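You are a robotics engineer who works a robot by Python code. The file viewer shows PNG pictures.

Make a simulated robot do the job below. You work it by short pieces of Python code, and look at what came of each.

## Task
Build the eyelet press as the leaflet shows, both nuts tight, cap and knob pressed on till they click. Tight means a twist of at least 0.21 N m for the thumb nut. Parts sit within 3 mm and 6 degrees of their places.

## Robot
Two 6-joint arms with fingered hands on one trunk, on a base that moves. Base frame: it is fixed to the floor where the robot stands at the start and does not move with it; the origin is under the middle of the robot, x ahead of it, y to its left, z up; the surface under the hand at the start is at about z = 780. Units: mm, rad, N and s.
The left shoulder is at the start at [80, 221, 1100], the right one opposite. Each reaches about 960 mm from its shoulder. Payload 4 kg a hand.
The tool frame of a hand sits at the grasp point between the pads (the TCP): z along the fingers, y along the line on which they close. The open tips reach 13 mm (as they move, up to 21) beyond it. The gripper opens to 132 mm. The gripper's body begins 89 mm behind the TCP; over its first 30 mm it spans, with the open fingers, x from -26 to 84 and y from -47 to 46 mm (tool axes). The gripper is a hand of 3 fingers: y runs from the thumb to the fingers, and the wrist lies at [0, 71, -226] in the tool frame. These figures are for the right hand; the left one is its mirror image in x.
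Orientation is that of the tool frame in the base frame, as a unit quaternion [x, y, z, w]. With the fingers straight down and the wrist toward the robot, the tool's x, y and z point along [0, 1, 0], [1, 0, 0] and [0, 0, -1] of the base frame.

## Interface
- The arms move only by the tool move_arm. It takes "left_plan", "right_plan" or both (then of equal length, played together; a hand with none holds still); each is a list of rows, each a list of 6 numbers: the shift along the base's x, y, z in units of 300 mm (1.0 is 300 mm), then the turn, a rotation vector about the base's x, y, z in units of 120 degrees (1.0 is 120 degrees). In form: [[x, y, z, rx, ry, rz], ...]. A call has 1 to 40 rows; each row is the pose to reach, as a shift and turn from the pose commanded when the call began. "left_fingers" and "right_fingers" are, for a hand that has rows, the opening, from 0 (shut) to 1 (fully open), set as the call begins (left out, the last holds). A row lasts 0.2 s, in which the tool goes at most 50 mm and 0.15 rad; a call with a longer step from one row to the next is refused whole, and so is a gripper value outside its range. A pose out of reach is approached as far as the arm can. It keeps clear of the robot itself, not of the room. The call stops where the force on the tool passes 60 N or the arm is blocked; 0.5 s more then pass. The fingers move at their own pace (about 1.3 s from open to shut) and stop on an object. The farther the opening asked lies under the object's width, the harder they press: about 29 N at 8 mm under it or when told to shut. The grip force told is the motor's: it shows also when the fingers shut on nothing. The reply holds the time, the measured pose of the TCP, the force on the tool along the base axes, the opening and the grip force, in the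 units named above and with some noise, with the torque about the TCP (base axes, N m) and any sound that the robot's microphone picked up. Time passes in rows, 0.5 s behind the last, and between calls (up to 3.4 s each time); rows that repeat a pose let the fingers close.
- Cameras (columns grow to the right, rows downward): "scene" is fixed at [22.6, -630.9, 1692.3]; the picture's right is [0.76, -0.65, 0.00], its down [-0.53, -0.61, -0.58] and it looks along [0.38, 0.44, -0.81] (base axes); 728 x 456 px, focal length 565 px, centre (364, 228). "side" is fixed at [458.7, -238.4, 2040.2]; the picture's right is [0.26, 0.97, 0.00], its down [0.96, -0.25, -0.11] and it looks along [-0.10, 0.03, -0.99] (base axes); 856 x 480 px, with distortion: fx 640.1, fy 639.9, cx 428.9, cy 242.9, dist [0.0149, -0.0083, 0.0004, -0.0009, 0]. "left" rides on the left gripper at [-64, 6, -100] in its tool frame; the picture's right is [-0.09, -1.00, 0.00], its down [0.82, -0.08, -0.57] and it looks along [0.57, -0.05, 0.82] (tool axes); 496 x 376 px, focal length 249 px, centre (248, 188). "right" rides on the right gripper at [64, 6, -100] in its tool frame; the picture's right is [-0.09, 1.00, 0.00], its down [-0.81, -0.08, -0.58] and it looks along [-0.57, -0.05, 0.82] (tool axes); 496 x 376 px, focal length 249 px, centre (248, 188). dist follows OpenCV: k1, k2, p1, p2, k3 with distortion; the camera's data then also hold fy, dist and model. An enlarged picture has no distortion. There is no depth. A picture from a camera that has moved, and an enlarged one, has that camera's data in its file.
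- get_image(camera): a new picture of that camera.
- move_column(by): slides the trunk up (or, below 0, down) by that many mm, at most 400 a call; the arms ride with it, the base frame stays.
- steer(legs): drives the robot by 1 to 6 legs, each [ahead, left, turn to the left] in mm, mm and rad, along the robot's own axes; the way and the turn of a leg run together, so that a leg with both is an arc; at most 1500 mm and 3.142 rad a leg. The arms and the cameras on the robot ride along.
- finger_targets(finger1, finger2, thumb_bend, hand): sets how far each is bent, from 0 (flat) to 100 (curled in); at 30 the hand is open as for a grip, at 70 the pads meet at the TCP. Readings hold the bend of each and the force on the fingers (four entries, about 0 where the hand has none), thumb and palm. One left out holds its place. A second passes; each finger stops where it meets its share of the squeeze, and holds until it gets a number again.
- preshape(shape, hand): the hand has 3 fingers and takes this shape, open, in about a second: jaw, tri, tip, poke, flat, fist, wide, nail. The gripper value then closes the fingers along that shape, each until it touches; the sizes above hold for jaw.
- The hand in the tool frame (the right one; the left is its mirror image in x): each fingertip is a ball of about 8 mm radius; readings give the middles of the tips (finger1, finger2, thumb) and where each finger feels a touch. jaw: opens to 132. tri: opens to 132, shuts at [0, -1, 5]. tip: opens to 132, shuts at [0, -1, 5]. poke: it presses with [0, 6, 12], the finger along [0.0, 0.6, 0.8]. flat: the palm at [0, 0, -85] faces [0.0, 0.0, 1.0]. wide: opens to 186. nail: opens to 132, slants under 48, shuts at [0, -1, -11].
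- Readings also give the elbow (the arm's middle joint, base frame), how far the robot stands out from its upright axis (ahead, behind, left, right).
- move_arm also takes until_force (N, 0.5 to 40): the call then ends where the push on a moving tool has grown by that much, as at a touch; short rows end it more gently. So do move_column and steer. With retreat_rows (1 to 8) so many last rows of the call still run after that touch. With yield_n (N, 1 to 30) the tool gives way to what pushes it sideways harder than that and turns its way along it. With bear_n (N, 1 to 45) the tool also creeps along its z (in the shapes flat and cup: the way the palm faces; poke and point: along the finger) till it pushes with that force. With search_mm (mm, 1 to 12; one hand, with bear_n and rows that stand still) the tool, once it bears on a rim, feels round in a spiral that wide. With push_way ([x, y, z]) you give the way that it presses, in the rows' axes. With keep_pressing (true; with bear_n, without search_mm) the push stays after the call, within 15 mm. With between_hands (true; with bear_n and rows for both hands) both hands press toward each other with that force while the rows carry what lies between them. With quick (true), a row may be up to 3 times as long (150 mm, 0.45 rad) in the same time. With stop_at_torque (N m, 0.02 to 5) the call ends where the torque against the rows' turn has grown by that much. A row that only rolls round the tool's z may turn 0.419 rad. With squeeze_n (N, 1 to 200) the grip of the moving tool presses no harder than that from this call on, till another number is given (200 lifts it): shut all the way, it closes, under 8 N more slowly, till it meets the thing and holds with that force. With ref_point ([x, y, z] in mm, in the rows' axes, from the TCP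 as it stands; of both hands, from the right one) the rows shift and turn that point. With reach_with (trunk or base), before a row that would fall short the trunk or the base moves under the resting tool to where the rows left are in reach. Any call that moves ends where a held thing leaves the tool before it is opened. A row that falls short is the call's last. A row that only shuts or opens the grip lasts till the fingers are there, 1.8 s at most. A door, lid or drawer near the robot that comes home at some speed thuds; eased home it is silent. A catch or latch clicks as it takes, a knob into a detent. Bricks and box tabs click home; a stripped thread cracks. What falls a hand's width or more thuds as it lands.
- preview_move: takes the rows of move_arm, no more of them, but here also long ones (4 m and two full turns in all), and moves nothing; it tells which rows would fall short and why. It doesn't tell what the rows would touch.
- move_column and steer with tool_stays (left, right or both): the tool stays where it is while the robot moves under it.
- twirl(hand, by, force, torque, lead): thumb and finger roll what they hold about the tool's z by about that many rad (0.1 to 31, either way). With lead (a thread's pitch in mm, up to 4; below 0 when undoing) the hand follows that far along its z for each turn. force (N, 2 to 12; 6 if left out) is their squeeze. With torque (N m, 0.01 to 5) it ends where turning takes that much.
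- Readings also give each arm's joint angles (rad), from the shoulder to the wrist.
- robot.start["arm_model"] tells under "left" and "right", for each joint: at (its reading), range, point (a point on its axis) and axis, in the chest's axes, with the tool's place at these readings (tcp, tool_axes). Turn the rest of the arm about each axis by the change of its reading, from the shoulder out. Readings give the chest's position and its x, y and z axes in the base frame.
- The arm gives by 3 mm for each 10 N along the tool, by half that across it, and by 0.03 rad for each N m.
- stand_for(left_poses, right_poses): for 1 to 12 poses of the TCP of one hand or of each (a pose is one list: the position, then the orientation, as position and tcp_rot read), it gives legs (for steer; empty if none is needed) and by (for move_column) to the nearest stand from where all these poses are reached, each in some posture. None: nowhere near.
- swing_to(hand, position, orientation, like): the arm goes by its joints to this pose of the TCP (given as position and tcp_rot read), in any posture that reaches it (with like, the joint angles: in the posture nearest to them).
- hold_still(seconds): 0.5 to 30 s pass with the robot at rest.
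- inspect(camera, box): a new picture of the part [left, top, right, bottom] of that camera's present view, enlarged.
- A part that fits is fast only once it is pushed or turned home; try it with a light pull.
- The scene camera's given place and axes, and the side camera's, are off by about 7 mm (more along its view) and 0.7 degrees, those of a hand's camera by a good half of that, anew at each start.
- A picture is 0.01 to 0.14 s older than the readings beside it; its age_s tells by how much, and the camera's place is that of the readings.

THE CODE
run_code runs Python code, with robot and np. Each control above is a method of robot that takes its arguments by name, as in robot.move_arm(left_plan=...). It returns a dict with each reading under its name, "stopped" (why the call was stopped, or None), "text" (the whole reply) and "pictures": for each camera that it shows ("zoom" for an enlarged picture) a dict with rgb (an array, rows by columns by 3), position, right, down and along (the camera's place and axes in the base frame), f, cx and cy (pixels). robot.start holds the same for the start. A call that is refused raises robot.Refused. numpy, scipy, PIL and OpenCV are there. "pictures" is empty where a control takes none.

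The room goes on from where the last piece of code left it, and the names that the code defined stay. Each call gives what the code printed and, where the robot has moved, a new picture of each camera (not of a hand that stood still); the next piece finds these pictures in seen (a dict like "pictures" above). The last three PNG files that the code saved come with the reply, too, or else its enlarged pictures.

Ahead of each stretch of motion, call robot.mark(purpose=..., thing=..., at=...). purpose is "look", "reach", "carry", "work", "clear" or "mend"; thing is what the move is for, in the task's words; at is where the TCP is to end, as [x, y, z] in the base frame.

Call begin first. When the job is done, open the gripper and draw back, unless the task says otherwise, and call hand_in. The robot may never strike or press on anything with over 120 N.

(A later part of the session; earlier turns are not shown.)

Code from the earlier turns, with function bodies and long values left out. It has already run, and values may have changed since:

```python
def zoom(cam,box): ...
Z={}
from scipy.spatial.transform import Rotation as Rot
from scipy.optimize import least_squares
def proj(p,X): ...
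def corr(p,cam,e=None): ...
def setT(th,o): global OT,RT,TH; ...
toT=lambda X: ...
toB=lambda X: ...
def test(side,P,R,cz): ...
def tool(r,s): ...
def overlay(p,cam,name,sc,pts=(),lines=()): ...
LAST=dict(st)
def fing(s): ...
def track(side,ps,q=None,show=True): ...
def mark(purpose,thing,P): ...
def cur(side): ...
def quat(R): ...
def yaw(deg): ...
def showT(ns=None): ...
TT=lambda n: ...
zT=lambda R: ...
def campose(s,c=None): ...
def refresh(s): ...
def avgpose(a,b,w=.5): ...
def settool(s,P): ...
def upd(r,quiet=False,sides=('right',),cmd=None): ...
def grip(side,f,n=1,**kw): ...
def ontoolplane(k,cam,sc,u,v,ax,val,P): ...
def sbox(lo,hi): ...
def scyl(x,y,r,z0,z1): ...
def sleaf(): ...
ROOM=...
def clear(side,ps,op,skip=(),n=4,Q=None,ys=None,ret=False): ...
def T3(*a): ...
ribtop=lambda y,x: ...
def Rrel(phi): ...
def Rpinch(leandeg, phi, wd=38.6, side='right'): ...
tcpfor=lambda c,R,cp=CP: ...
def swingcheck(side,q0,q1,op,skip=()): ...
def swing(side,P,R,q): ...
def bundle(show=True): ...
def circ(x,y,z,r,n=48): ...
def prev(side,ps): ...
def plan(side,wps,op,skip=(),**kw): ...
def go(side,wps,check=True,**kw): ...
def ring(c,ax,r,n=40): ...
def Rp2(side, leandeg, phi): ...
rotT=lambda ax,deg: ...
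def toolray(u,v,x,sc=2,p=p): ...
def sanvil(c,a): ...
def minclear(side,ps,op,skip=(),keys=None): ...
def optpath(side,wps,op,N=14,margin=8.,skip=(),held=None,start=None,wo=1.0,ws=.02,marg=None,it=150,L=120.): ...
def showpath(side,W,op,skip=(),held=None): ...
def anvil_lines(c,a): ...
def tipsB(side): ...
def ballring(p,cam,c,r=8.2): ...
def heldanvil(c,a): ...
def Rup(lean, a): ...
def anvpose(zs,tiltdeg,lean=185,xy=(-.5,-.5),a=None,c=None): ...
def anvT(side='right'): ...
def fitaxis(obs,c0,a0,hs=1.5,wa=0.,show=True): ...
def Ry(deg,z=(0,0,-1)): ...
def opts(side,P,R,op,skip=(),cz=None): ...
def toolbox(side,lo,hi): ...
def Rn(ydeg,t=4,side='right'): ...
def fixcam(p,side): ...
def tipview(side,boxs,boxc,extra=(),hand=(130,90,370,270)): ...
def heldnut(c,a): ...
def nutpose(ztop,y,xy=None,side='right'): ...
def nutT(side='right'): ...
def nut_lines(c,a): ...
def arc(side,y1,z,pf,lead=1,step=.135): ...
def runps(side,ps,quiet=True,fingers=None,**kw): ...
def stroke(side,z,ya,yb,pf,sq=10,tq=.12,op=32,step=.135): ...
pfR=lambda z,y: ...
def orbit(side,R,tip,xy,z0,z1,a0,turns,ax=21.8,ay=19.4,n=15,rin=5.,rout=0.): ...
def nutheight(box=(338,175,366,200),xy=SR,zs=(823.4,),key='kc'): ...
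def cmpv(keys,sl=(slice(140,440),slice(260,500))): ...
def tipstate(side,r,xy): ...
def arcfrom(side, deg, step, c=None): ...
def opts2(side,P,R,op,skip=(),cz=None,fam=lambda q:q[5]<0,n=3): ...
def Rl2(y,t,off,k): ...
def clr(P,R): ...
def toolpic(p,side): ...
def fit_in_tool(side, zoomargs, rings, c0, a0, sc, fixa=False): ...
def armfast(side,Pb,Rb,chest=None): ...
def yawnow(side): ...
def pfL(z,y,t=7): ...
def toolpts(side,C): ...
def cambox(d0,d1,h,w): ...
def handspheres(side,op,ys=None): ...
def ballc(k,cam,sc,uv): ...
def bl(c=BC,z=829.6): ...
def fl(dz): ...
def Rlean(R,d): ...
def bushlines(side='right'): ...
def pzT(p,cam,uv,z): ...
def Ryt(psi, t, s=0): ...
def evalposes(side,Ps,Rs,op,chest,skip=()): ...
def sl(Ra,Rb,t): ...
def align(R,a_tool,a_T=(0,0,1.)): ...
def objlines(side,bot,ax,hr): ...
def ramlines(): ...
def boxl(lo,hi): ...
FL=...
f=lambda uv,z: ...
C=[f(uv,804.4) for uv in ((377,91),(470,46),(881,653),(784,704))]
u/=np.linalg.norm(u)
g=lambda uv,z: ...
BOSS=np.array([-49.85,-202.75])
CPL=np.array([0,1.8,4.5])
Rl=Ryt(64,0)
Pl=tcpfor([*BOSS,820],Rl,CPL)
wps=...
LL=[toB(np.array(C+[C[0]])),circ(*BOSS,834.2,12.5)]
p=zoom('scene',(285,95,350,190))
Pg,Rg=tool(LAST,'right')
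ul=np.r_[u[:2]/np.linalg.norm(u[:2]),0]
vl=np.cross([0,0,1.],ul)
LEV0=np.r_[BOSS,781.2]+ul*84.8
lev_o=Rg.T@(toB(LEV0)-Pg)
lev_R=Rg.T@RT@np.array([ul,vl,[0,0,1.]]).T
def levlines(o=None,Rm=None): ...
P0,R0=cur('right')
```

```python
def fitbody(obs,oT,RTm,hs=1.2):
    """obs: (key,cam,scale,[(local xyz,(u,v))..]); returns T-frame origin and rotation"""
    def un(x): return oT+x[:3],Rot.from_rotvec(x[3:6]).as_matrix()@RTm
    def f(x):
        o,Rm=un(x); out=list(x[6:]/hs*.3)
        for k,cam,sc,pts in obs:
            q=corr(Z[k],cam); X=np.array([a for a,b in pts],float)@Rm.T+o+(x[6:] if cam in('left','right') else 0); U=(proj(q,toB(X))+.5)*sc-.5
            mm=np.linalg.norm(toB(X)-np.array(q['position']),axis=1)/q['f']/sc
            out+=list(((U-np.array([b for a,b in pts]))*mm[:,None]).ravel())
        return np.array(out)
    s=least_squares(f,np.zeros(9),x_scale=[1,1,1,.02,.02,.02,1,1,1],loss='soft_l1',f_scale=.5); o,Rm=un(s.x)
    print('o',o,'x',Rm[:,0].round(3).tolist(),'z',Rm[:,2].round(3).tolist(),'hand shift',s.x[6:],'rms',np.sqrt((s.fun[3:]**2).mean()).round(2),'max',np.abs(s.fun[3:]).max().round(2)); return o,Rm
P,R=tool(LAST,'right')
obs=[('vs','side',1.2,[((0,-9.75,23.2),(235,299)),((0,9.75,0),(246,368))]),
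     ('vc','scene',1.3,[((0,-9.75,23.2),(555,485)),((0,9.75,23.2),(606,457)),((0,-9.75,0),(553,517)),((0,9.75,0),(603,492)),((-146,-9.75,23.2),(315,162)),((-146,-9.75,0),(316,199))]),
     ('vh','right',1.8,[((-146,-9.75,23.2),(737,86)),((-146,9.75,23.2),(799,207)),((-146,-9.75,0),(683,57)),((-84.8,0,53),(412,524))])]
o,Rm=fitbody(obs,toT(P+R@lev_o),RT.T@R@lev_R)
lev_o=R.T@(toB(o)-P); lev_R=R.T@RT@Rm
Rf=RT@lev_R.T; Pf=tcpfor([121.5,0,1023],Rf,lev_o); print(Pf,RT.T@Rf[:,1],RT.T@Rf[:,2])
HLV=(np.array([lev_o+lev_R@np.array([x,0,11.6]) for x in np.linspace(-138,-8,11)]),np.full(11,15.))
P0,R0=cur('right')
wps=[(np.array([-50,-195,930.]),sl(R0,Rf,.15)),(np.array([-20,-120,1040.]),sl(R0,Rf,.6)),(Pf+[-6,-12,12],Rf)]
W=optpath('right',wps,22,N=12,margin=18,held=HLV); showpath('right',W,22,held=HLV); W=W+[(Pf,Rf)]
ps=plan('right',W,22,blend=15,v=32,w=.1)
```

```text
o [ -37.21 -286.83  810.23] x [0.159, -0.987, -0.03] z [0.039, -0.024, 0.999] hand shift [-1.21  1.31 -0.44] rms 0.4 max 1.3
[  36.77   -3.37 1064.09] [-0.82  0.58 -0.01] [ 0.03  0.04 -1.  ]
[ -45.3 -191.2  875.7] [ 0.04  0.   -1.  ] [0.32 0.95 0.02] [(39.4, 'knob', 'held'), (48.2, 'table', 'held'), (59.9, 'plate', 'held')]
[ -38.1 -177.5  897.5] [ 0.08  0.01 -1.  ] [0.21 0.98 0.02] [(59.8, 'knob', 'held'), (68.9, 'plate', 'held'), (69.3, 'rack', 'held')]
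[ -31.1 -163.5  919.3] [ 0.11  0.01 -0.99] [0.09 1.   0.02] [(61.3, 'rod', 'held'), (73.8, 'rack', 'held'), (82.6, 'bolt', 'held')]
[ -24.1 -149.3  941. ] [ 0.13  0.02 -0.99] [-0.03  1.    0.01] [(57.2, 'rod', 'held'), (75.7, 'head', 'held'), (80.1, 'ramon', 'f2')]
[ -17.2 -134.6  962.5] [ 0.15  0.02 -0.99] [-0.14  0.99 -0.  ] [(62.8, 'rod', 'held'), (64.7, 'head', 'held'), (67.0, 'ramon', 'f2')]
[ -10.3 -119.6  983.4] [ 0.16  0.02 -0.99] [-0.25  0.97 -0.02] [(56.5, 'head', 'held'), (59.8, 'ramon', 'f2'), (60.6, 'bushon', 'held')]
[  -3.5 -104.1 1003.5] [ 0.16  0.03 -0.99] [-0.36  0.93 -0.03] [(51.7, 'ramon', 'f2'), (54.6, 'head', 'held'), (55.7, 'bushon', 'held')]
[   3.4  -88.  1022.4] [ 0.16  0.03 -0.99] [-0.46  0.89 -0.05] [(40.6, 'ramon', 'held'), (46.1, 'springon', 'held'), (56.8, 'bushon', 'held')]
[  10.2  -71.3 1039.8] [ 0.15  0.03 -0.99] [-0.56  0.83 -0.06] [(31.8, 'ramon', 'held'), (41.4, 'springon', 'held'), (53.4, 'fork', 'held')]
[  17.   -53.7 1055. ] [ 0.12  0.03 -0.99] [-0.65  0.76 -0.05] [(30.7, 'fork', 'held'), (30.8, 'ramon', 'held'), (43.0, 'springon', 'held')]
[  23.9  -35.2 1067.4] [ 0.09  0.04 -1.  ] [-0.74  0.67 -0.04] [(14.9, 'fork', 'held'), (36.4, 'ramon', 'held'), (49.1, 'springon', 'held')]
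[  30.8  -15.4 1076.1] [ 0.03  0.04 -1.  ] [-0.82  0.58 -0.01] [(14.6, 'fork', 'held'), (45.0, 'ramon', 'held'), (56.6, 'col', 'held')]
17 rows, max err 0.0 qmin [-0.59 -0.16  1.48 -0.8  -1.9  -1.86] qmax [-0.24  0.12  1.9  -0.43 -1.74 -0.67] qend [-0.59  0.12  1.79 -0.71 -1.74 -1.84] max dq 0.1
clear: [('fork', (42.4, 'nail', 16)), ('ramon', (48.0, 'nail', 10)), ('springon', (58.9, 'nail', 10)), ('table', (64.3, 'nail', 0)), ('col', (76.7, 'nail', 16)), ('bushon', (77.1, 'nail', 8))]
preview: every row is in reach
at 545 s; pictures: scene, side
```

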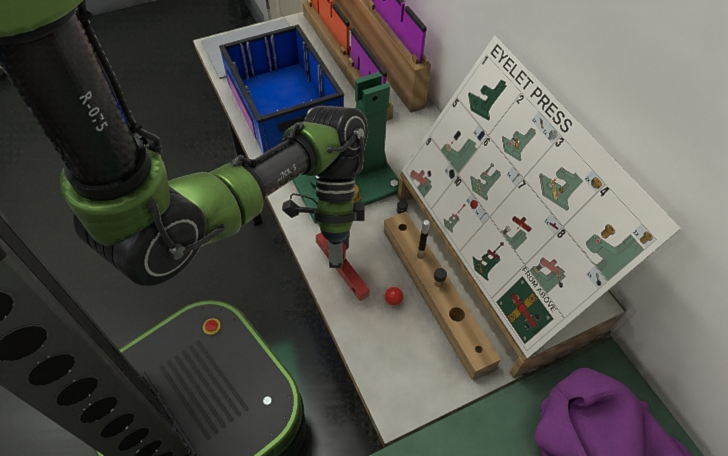

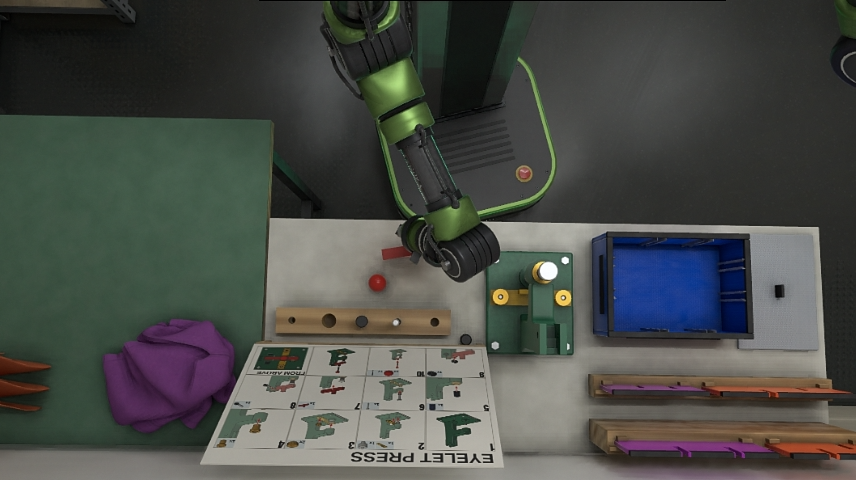

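```python
W2=[(p,sl(R0,Rf,min(1,(i+1)/11.5))) for i,(p,R) in enumerate(W[:-1])]+[(Pf+[0,0,3],Rf)]
ps=plan('right',W2,22,blend=15,v=32,w=.1); showpath('right',W2[-4:],22,held=HLV)
r=go('right',W2,blend=15,v=32,w=.1,hold=3); fing('right')
FT=[FL[0],FL[5]]
tipview('right',(510,255,600,365),(290,45,400,130),levlines()+FT,hand=(60,30,380,300))
```

```text
17 rows, max err 0.0 qmin [-0.59 -0.12  1.47 -0.73 -1.95 -1.86] qmax [-0.23  0.13  1.89 -0.43 -1.75 -0.68] qend [-0.59  0.13  1.8  -0.71 -1.75 -1.84] max dq 0.09
clear: [('fork', (44.7, 'nail', 16)), ('ramon', (46.8, 'nail', 11)), ('springon', (58.5, 'nail', 10)), ('table', (64.7, 'nail', 0)), ('bushon', (76.1, 'nail', 9)), ('head', (76.5, 'nail', 8))]
preview: every row is in reach
[  17.   -53.7 1055. ] [ 0.03  0.03 -1.  ] [-0.7   0.72 -0.  ] [(26.3, 'fork', 'held'), (34.5, 'ramon', 'held'), (46.6, 'springon', 'held')]
[  23.9  -35.2 1067.4] [ 0.03  0.03 -1.  ] [-0.78  0.62 -0.  ] [(9.9, 'fork', 'held'), (38.3, 'ramon', 'held'), (49.7, 'col', 'held')]
[  30.8  -15.4 1076.1] [ 0.03  0.04 -1.  ] [-0.82  0.58 -0.01] [(14.6, 'fork', 'held'), (45.0, 'ramon', 'held'), (56.6, 'col', 'held')]
[  36.8   -3.4 1067.1] [ 0.03  0.04 -1.  ] [-0.82  0.58 -0.01] [(5.6, 'fork', 'held'), (36.0, 'ramon', 'held'), (47.6, 'col', 'held')]
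t 548.8 stopped: None
right T [  36.36   -3.89 1066.86] z [0.03, 0.036, -0.999] y [-0.816, 0.578, -0.004] F [ 0.34 -0.11 -6.  ] M [ 0.02 -0.   -0.01] open 17.4 grip 23.5 q [-0.59  0.12  1.82 -0.71 -1.75 -1.84]
  > right_mean force: [0.21, 0.37, -5.45]
  > right_touch: [[7.0, 11.0, 6.4], [-8.1, 13.4, 5.7], [-0.4, -9.4, 3.0]]
  > right joints allow a turn about the tool's z of: [0.349, -1.047]
  > stops so far: 1, the hardest at 61 N
right bend [67.0, 65.0, 65.0] ff [11.9, 14.8, 0.0, 0.1, 20.3, 0.1] tips [[11.6, 15.1, 5.4], [-12.0, 16.3, 4.9], [0.2, -15.6, 3.0]]
end [ 121.33   -0.26 1025.85] free [ -24.67   -0.12 1025.97] up [0.001, -0.0, 1.0]
at 549 s; pictures: scene, right, side, vs.png, vc.png, vh.png
```

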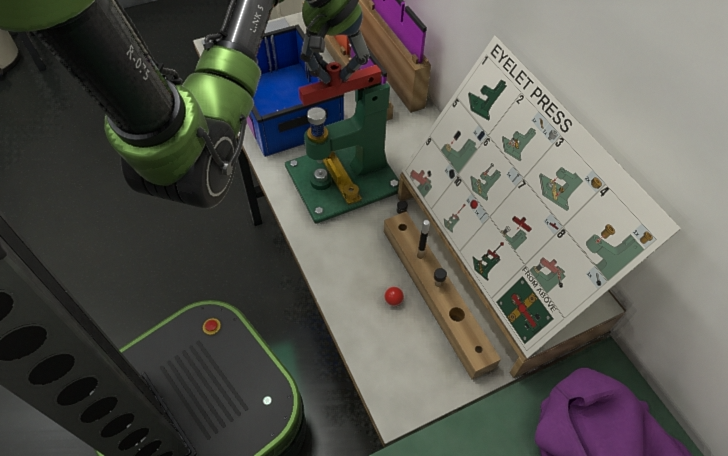

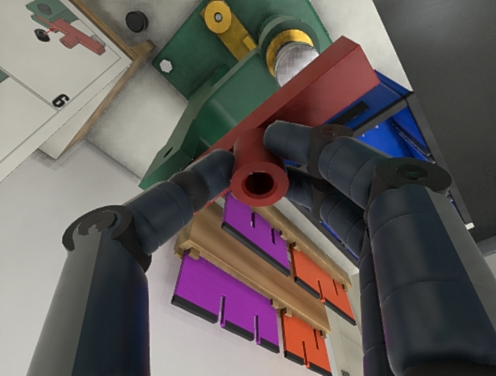

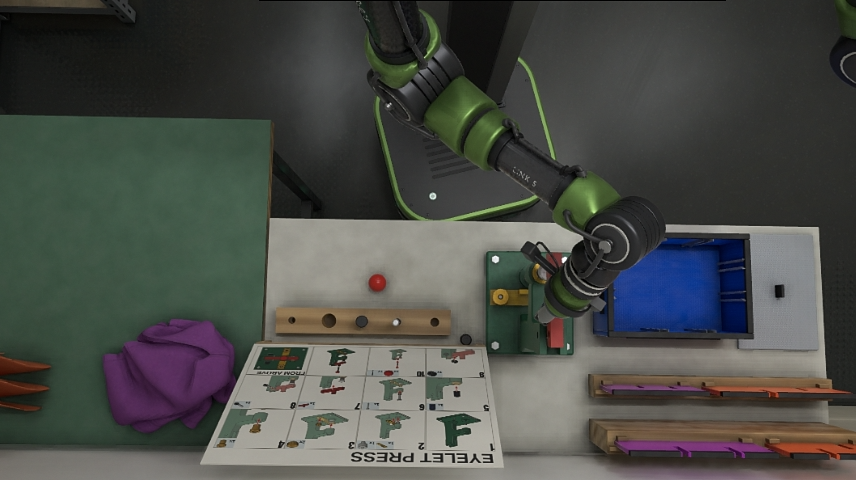

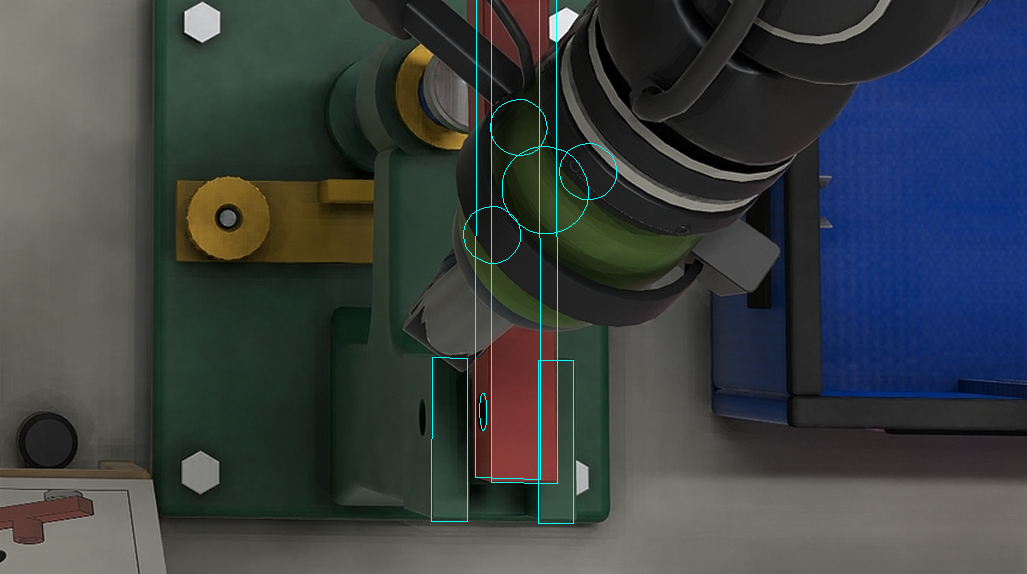

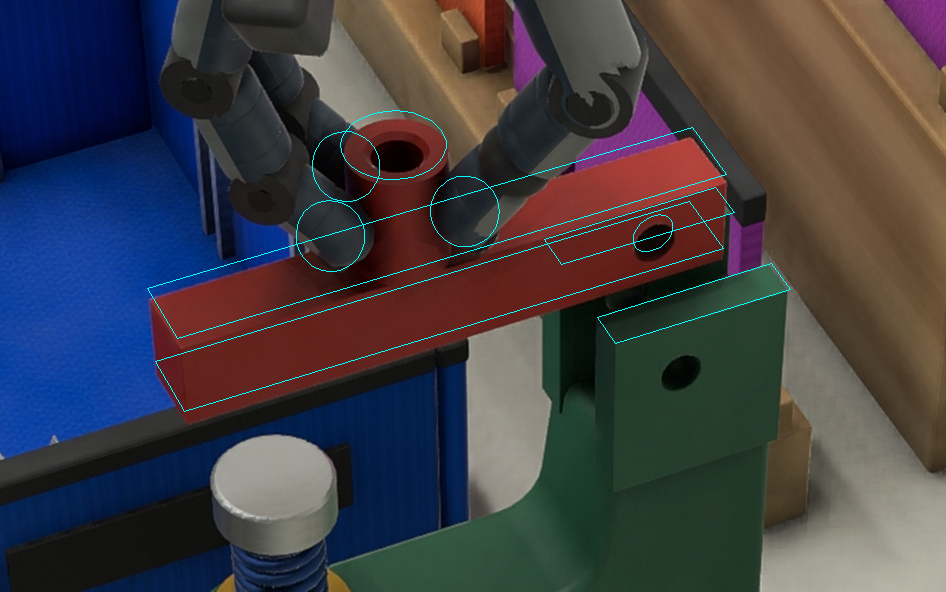

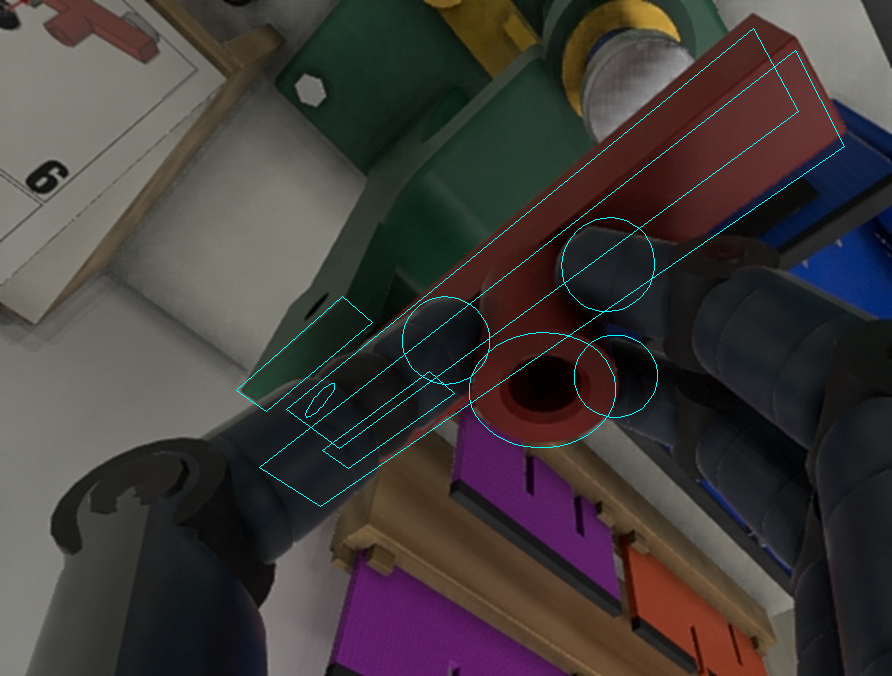

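```python
p=zoom('side',(525,310,585,358)); Z['sa']=p; overlay(p,'side','/tmp/a.png',1.4,lines=FT)
p=zoom('side',(525,238,585,286)); Z['sb']=p; overlay(p,'side','/tmp/b.png',1.4)
```

```text
at 549 s; pictures: a.png, b.png
```

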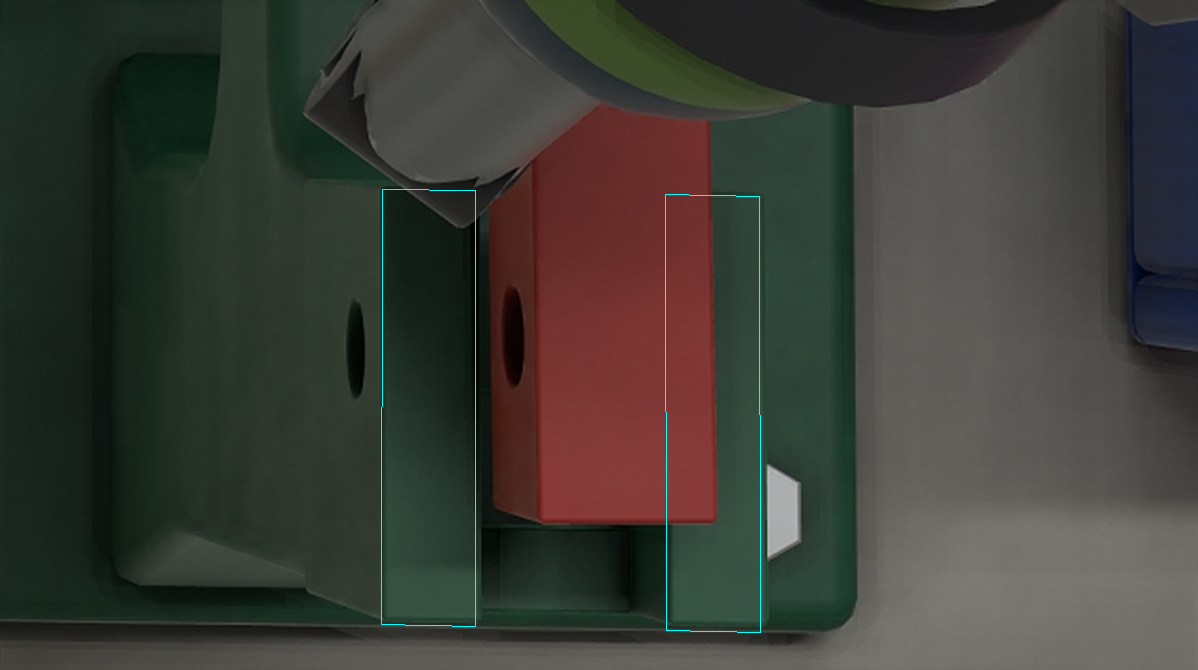

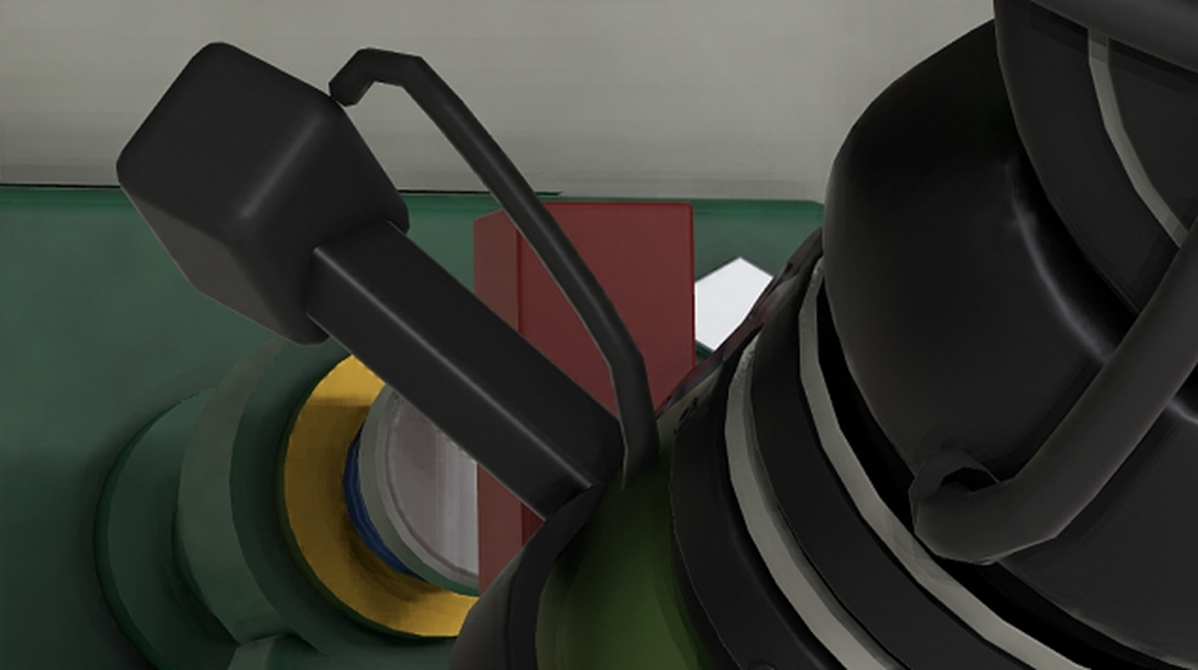

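```python
P,R=tool(LAST,'right')
obs=[('sa','side',1.4,[((0,-9.75,23.2),(540,523)),((0,9.75,23.2),(717,522)),((0,-9.75,0),(494,507))]),
     ('sb','side',1.4,[((-146,9.75,23.2),(693,203)),((-146,-9.75,0),(474,219))]),
     ('vc','scene',1.3,[((-146,9.75,23.2),(151,302)),((-146,-9.75,23.2),(182,348)),((-146,-9.75,0),(188,424)),((0,9.75,23.2),(693,138)),((0,-9.75,23.2),(725,182)),((0,-9.75,0),(722,258)),((-84.8,0,53),(397,150))])]
o,Rm=fitbody(obs,toT(P+R@lev_o),RT.T@R@lev_R)
for x in (0,-20,-38,-146): print(x,o+Rm@np.array([x,0,0]))
```

```text
o [ 121.06   -0.26 1022.49] x [1.0, 0.018, -0.012] z [0.012, 0.033, 0.999] hand shift [ 0.  0. -0.] rms 0.28 max 0.71
0 [ 121.06   -0.26 1022.49]
-20 [ 101.06   -0.62 1022.73]
-38 [  83.07   -0.94 1022.96]
-146 [ -24.91   -2.86 1024.28]
at 549 s; pictures: none, as the robot has not moved
```

```python
lev_o=R.T@(toB(o)-P); lev_R=R.T@RT@Rm
Rf=RT@lev_R.T; Pf=tcpfor([121.8,0.4,1018.8],Rf,lev_o)
r=go('right',[(Pf,Rf)],v=1.5,w=.012,blend=1,ease=False,hold=2)
FT2=[toB(toT(L)+[0,0.45,0]) for L in FT]
LV=levlines()
p=zoom('side',(525,310,585,358)); Z['sa']=p; overlay(p,'side','/tmp/a.png',1.4,lines=FT2+LV[:2])
p=zoom('scene',(290,45,400,130)); Z['vc']=p; overlay(p,'scene','/tmp/c.png',1.3,lines=FT2+LV)
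```

```text
t 550.2 stopped: None
right T [  36.12   -4.45 1061.11] z [0.041, 0.066, -0.997] y [-0.807, 0.59, 0.006] F [-0.24 -0.27 -4.2 ] M [-0.01  0.02  0.  ] open 17.3 grip 24.0 q [-0.59  0.1   1.82 -0.69 -1.73 -1.81]
  > right_mean force: [-0.17, -0.12, -5.98]
  > right_touch: [[6.8, 11.1, 5.6], [-8.3, 13.1, 4.7], [-1.3, -8.5, 3.0]]
  > right joints allow a turn about the tool's z of: [0.349, -1.222]
  > stops so far: 1, the hardest at 61 N
end [ 121.52   -0.18 1018.32] free [ -24.48   -0.22 1018.49] up [0.001, 0.001, 1.0]
at 550 s; pictures: scene, right, side, a.png, c.png
```

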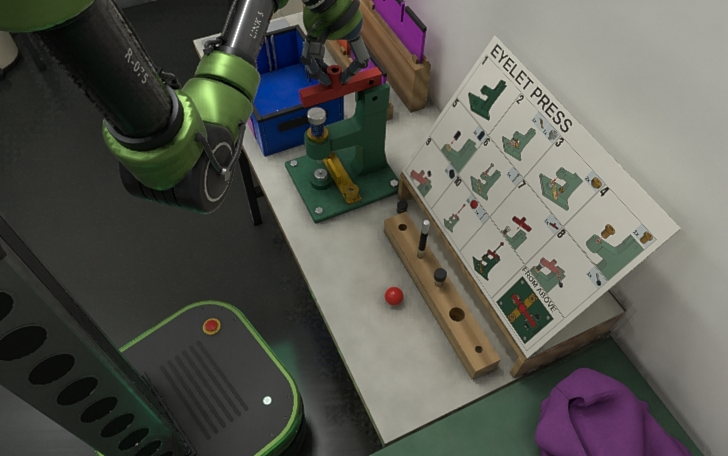

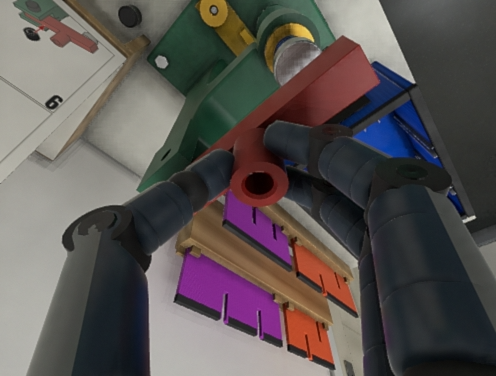

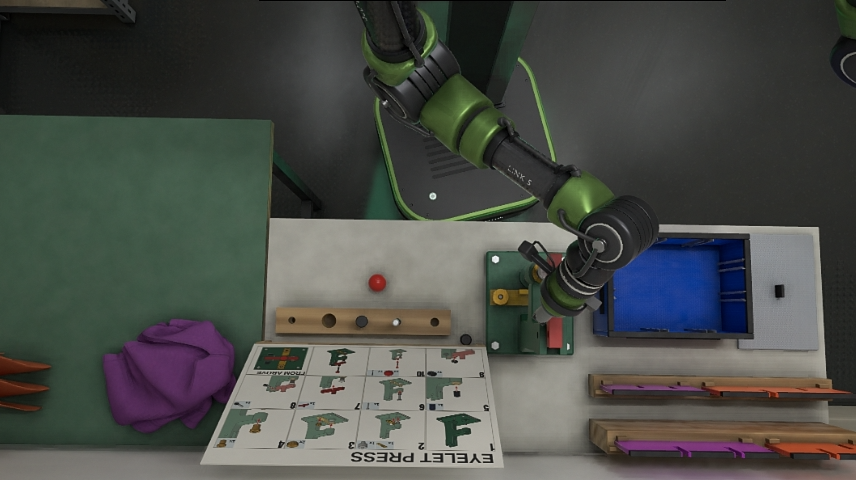

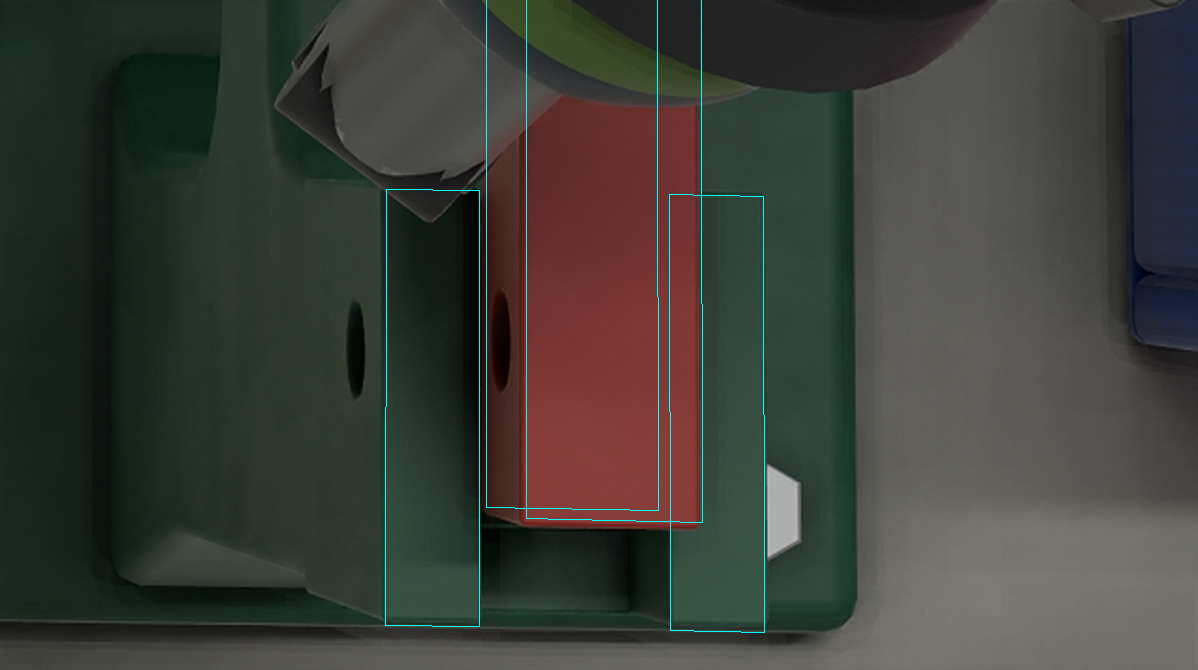

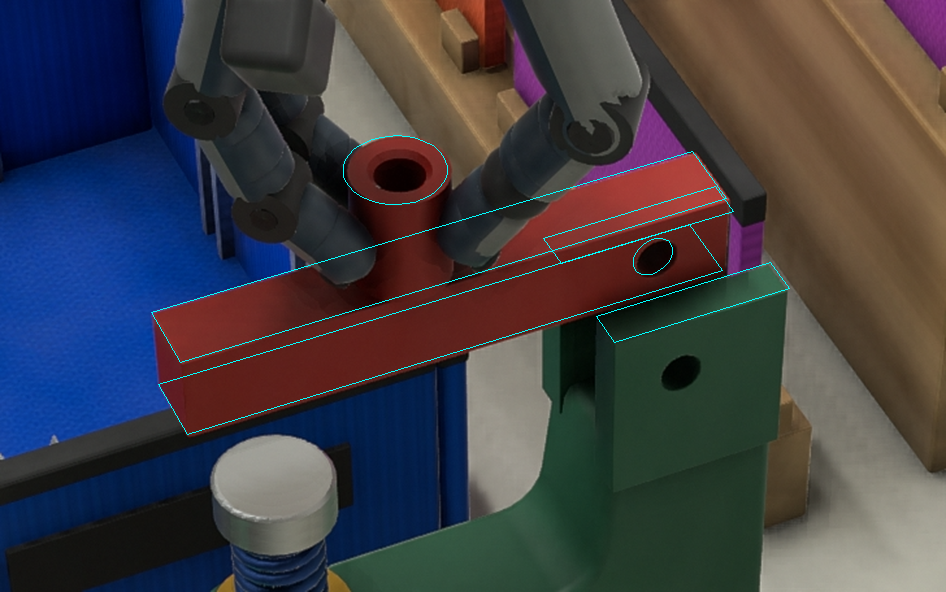

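```python
P0,R0=cur('right')
r=go('right',[(P0+[-0.3,0.9,-0.4],R0),(P0+[-0.3,1.0,-6],R0)],v=1.0,blend=0.3,ease=False,until_force=3,quiet=True)
if not r['stopped']:
    r=go('right',[(P0+[-0.3,1.0,-33],R0)],v=3.5,blend=0.3,ease=False,until_force=3.5,quiet=True)
upd(r,False); fing('right')
LV=levlines()
p=zoom('side',(525,310,585,358)); Z['sa']=p; overlay(p,'side','/tmp/a.png',1.4,lines=FT2+LV[:2])
p=zoom('scene',(290,60,400,145)); Z['vc']=p; overlay(p,'scene','/tmp/c.png',1.3,lines=FT2+LV)
```

```text
t 553.3 stopped: stopped in row 4 (right hand): the force on the tool changed by as much as was asked; the commanded pose now lies on the row's line, as far along as the tool got
right T [  36.94   -1.51 1051.51] z [0.045, 0.068, -0.997] y [-0.807, 0.59, 0.004] F [-0.42  0.4  -3.2 ] M [ 0.01 -0.05  0.  ] open 17.8 grip 24.0 q [-0.59  0.1   1.8  -0.69 -1.71 -1.78]
  > right_touch: [[7.8, 10.1, 4.8], [-8.9, 12.9, 4.4], [-0.5, -8.8, 3.1]]
  > right joints allow a turn about the tool's z of: [0.524, -1.222]
  > stops so far: 1, the hardest at 61 N
  > stopped in row 4 (right hand): the force on the tool changed by as much as was asked; the commanded pose now lies on the row's line, as far along as the tool got
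right bend [67.0, 65.0, 65.0] ff [12.4, 17.6, 0.0, 0.0, 22.0, 0.1] tips [[11.6, 15.1, 5.4], [-12.0, 16.3, 4.9], [0.0, -15.1, 1.6]]
end [ 121.99    1.8  1008.19] free [ -24.01    1.62 1008.06] up [-0.001, -0.0, 1.0]
at 553 s; pictures: scene, right, side, a.png, c.png
```

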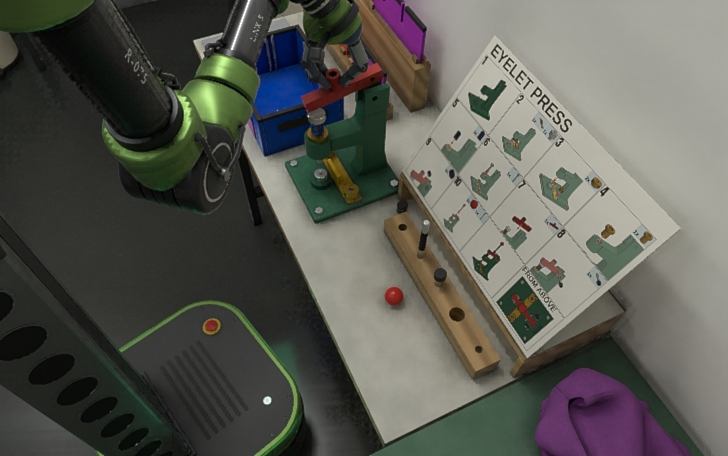

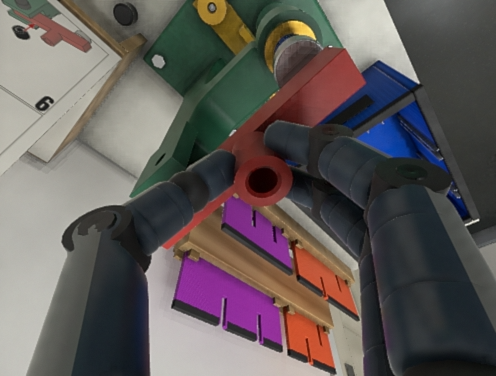

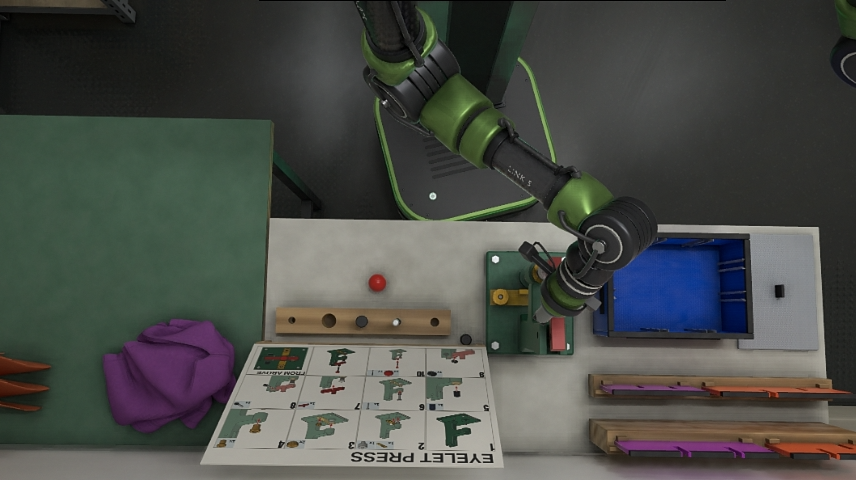

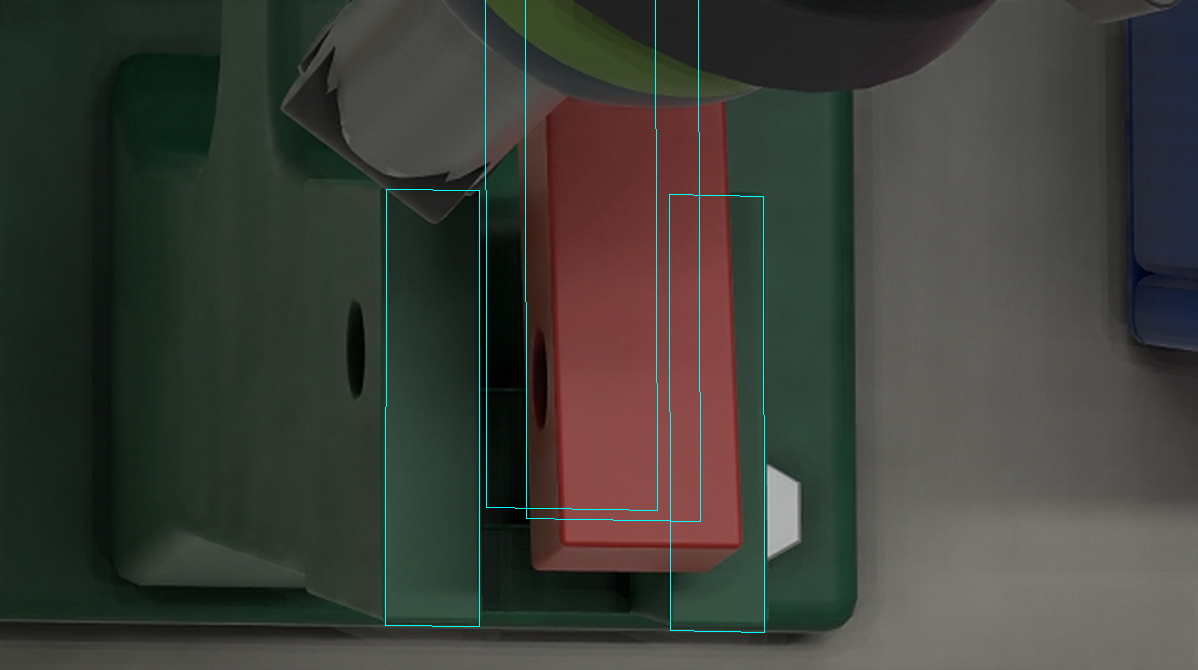

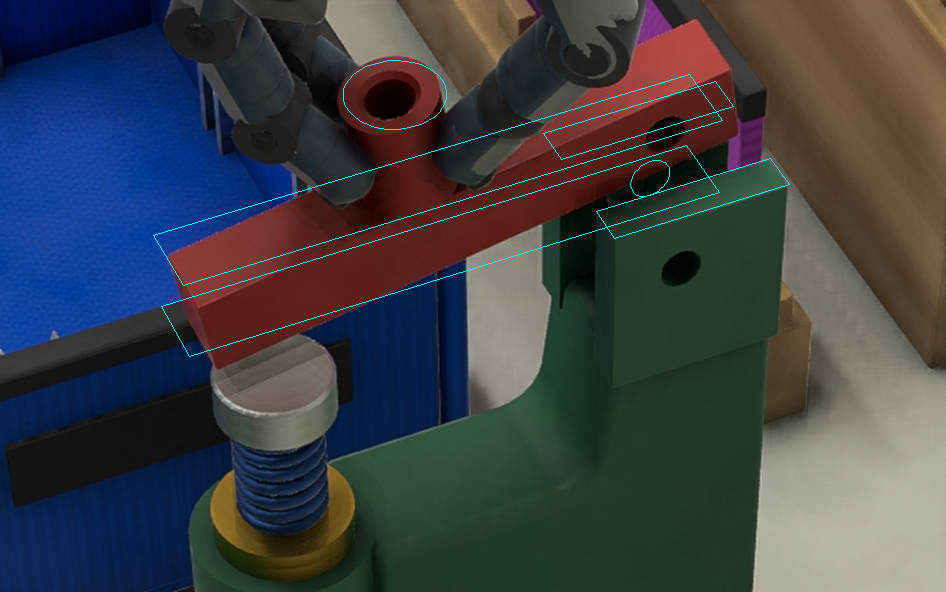

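```python
P,R=tool(LAST,'right')
obs=[('sa','side',1.4,[((0,-9.75,23.2),(562,545)),((0,9.75,23.2),(742,545)),((0,-9.75,0),(533,570)),((0,9.75,0),(709,571))]),
     ('vc','scene',1.3,[((-146,9.75,23.2),(168,256)),((-146,-9.75,23.2),(199,308)),((-146,-9.75,0),(216,368)),((0,9.75,23.2),(697,19)),((0,-9.75,23.2),(731,66)),((0,-9.75,0),(738,134)),((-84.8,0,53),(389,93))])]
o,Rm=fitbody(obs,toT(P+R@lev_o),RT.T@R@lev_R)
for x in (0,-20,-40,-146): print(x,o+Rm@np.array([x,0,0]))
print('boss contact in tool',R.T@(toB(o+Rm@np.array([-84.8,0,38]))-P))
```

```text
o [ 127.78    4.05 1024.04] x [0.986, 0.0, 0.169] z [-0.168, -0.049, 0.984] hand shift [-0. -0.  0.] rms 0.28 max 0.68
0 [ 127.78    4.05 1024.04]
-20 [ 108.07    4.04 1020.67]
-40 [  88.35    4.04 1017.29]
-146 [-16.13   4.01 999.42]
boss contact in tool [-3.1   1.46  4.64]
at 553 s; pictures: none, as the robot has not moved
```

```python
lev_o=R.T@(toB(o)-P); lev_R=R.T@RT@Rm
P0,R0=cur('right')
mark('mend','lever',P0+[0,-3,0])
r=go('right',[(P0+[0,-3.0,0],R0)],v=0.6,blend=0.3,ease=False,hold=2); fing('right')
LV=levlines()
p=zoom('side',(525,310,585,358)); Z['sa']=p; overlay(p,'side','/tmp/a.png',1.4,lines=FT2)
p=zoom('scene',(290,60,400,145)); Z['vc']=p; overlay(p,'scene','/tmp/c.png',1.3,lines=FT2+LV)
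```

```text
t 554.7 stopped: None
right T [  37.29   -4.72 1052.55] z [0.043, 0.068, -0.997] y [-0.808, 0.589, 0.006] F [-1.63  0.28 -2.6 ] M [ 0.02 -0.05  0.  ] open 17.0 grip 23.9 q [-0.59  0.09  1.8  -0.69 -1.7  -1.79]
  > right_mean force: [-1.21, 0.18, -2.64]
  > right_touch: [[6.5, 10.5, 4.3], [-8.6, 12.2, 5.5], [-1.3, -9.8, 2.3]]
  > right joints allow a turn about the tool's z of: [0.524, -1.222]
  > stops so far: 1, the hardest at 61 N
right bend [67.0, 65.0, 65.0] ff [12.5, 16.3, 0.1, 0.0, 19.4, 0.0] tips [[11.7, 12.8, 5.5], [-12.7, 16.3, 5.0], [-0.3, -16.1, 3.5]]
end [ 127.88    1.01 1024.34] free [-16.05   0.94 999.82] up [-0.168, -0.05, 0.985]
at 555 s; pictures: scene, right, side, a.png, c.png
```

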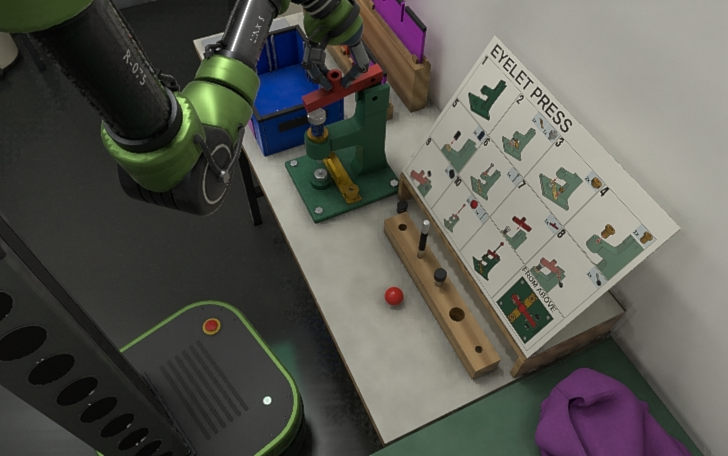

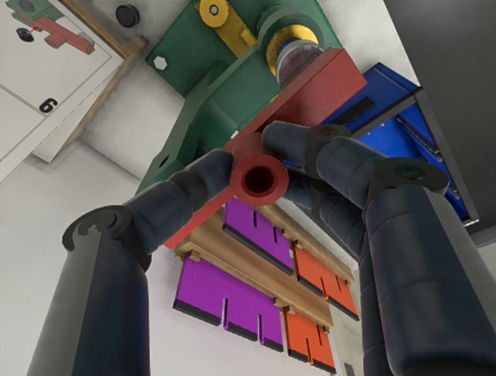

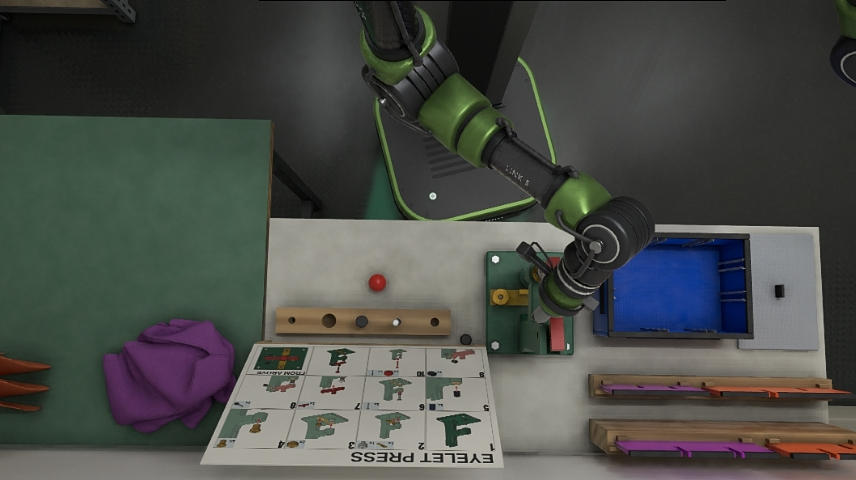

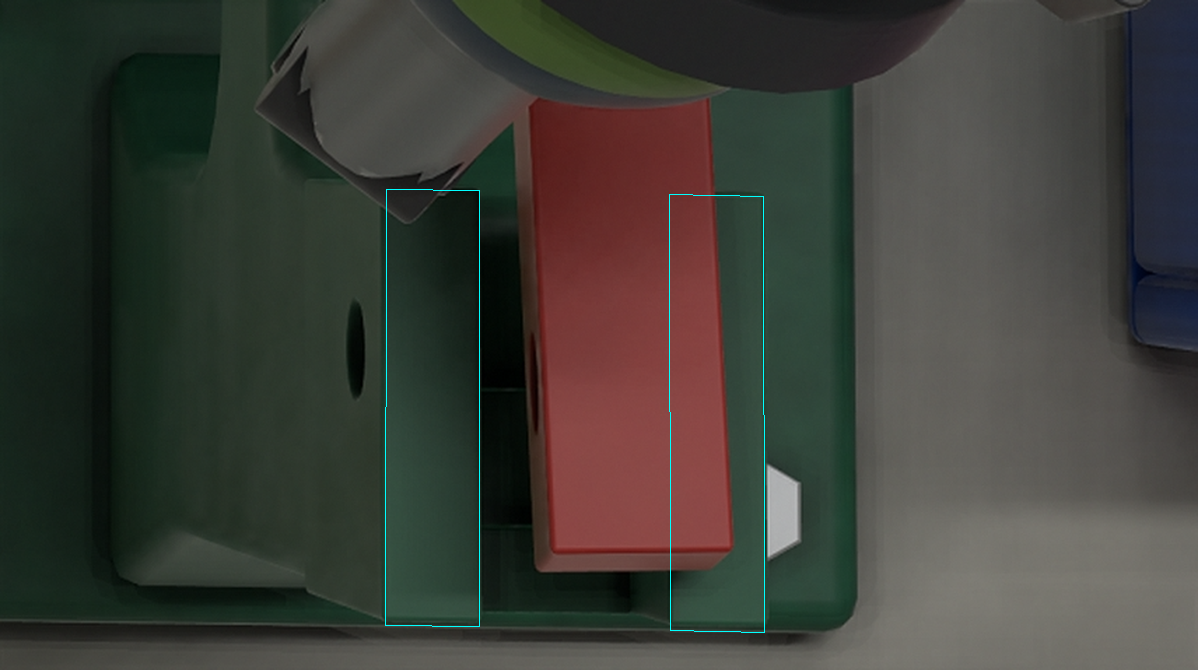

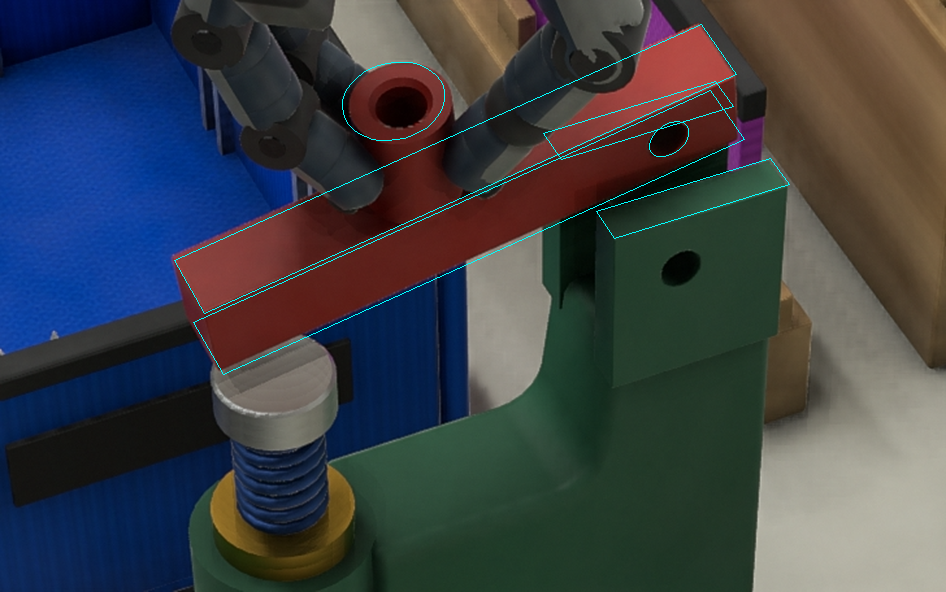

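```python
P0,R0=cur('right')
r=go('right',[(P0+[0,0,13],R0)],v=4,blend=0.3,ease=False,hold=2); fing('right')
LV=levlines()
p=zoom('side',(525,310,585,358)); Z['sa']=p; overlay(p,'side','/tmp/a.png',1.4,lines=FT2)
p=zoom('side',(525,238,585,286)); Z['sb']=p; overlay(p,'side','/tmp/b.png',1.4)
p=zoom('scene',(290,50,400,135)); Z['vc']=p; overlay(p,'scene','/tmp/c.png',1.3,lines=FT2)
```

```text
t 556.2 stopped: None
right T [  35.82   -3.81 1063.45] z [0.041, 0.068, -0.997] y [-0.807, 0.59, 0.007] F [-0.76  0.52 -5.6 ] M [-0.04  0.05  0.02] open 17.0 grip 24.6 q [-0.59  0.1   1.83 -0.69 -1.74 -1.81]
  > right_mean force: [-0.08, -0.03, -5.82]
  > right_touch: [[7.2, 8.2, 5.0], [-9.1, 11.9, 4.2], [-1.4, -9.2, 2.9]]
  > right joints allow a turn about the tool's z of: [0.349, -1.222]
  > stops so far: 1, the hardest at 61 N
right bend [68.0, 65.0, 65.0] ff [12.4, 15.9, 0.0, 0.0, 20.4, 0.1] tips [[11.9, 12.4, 4.6], [-12.7, 16.3, 5.0], [-0.3, -16.1, 3.5]]
end [ 127.42    1.26 1036.74] free [ -16.54    1.22 1012.38] up [-0.167, -0.049, 0.985]
at 556 s; pictures: scene, right, side, a.png, b.png, c.png
```

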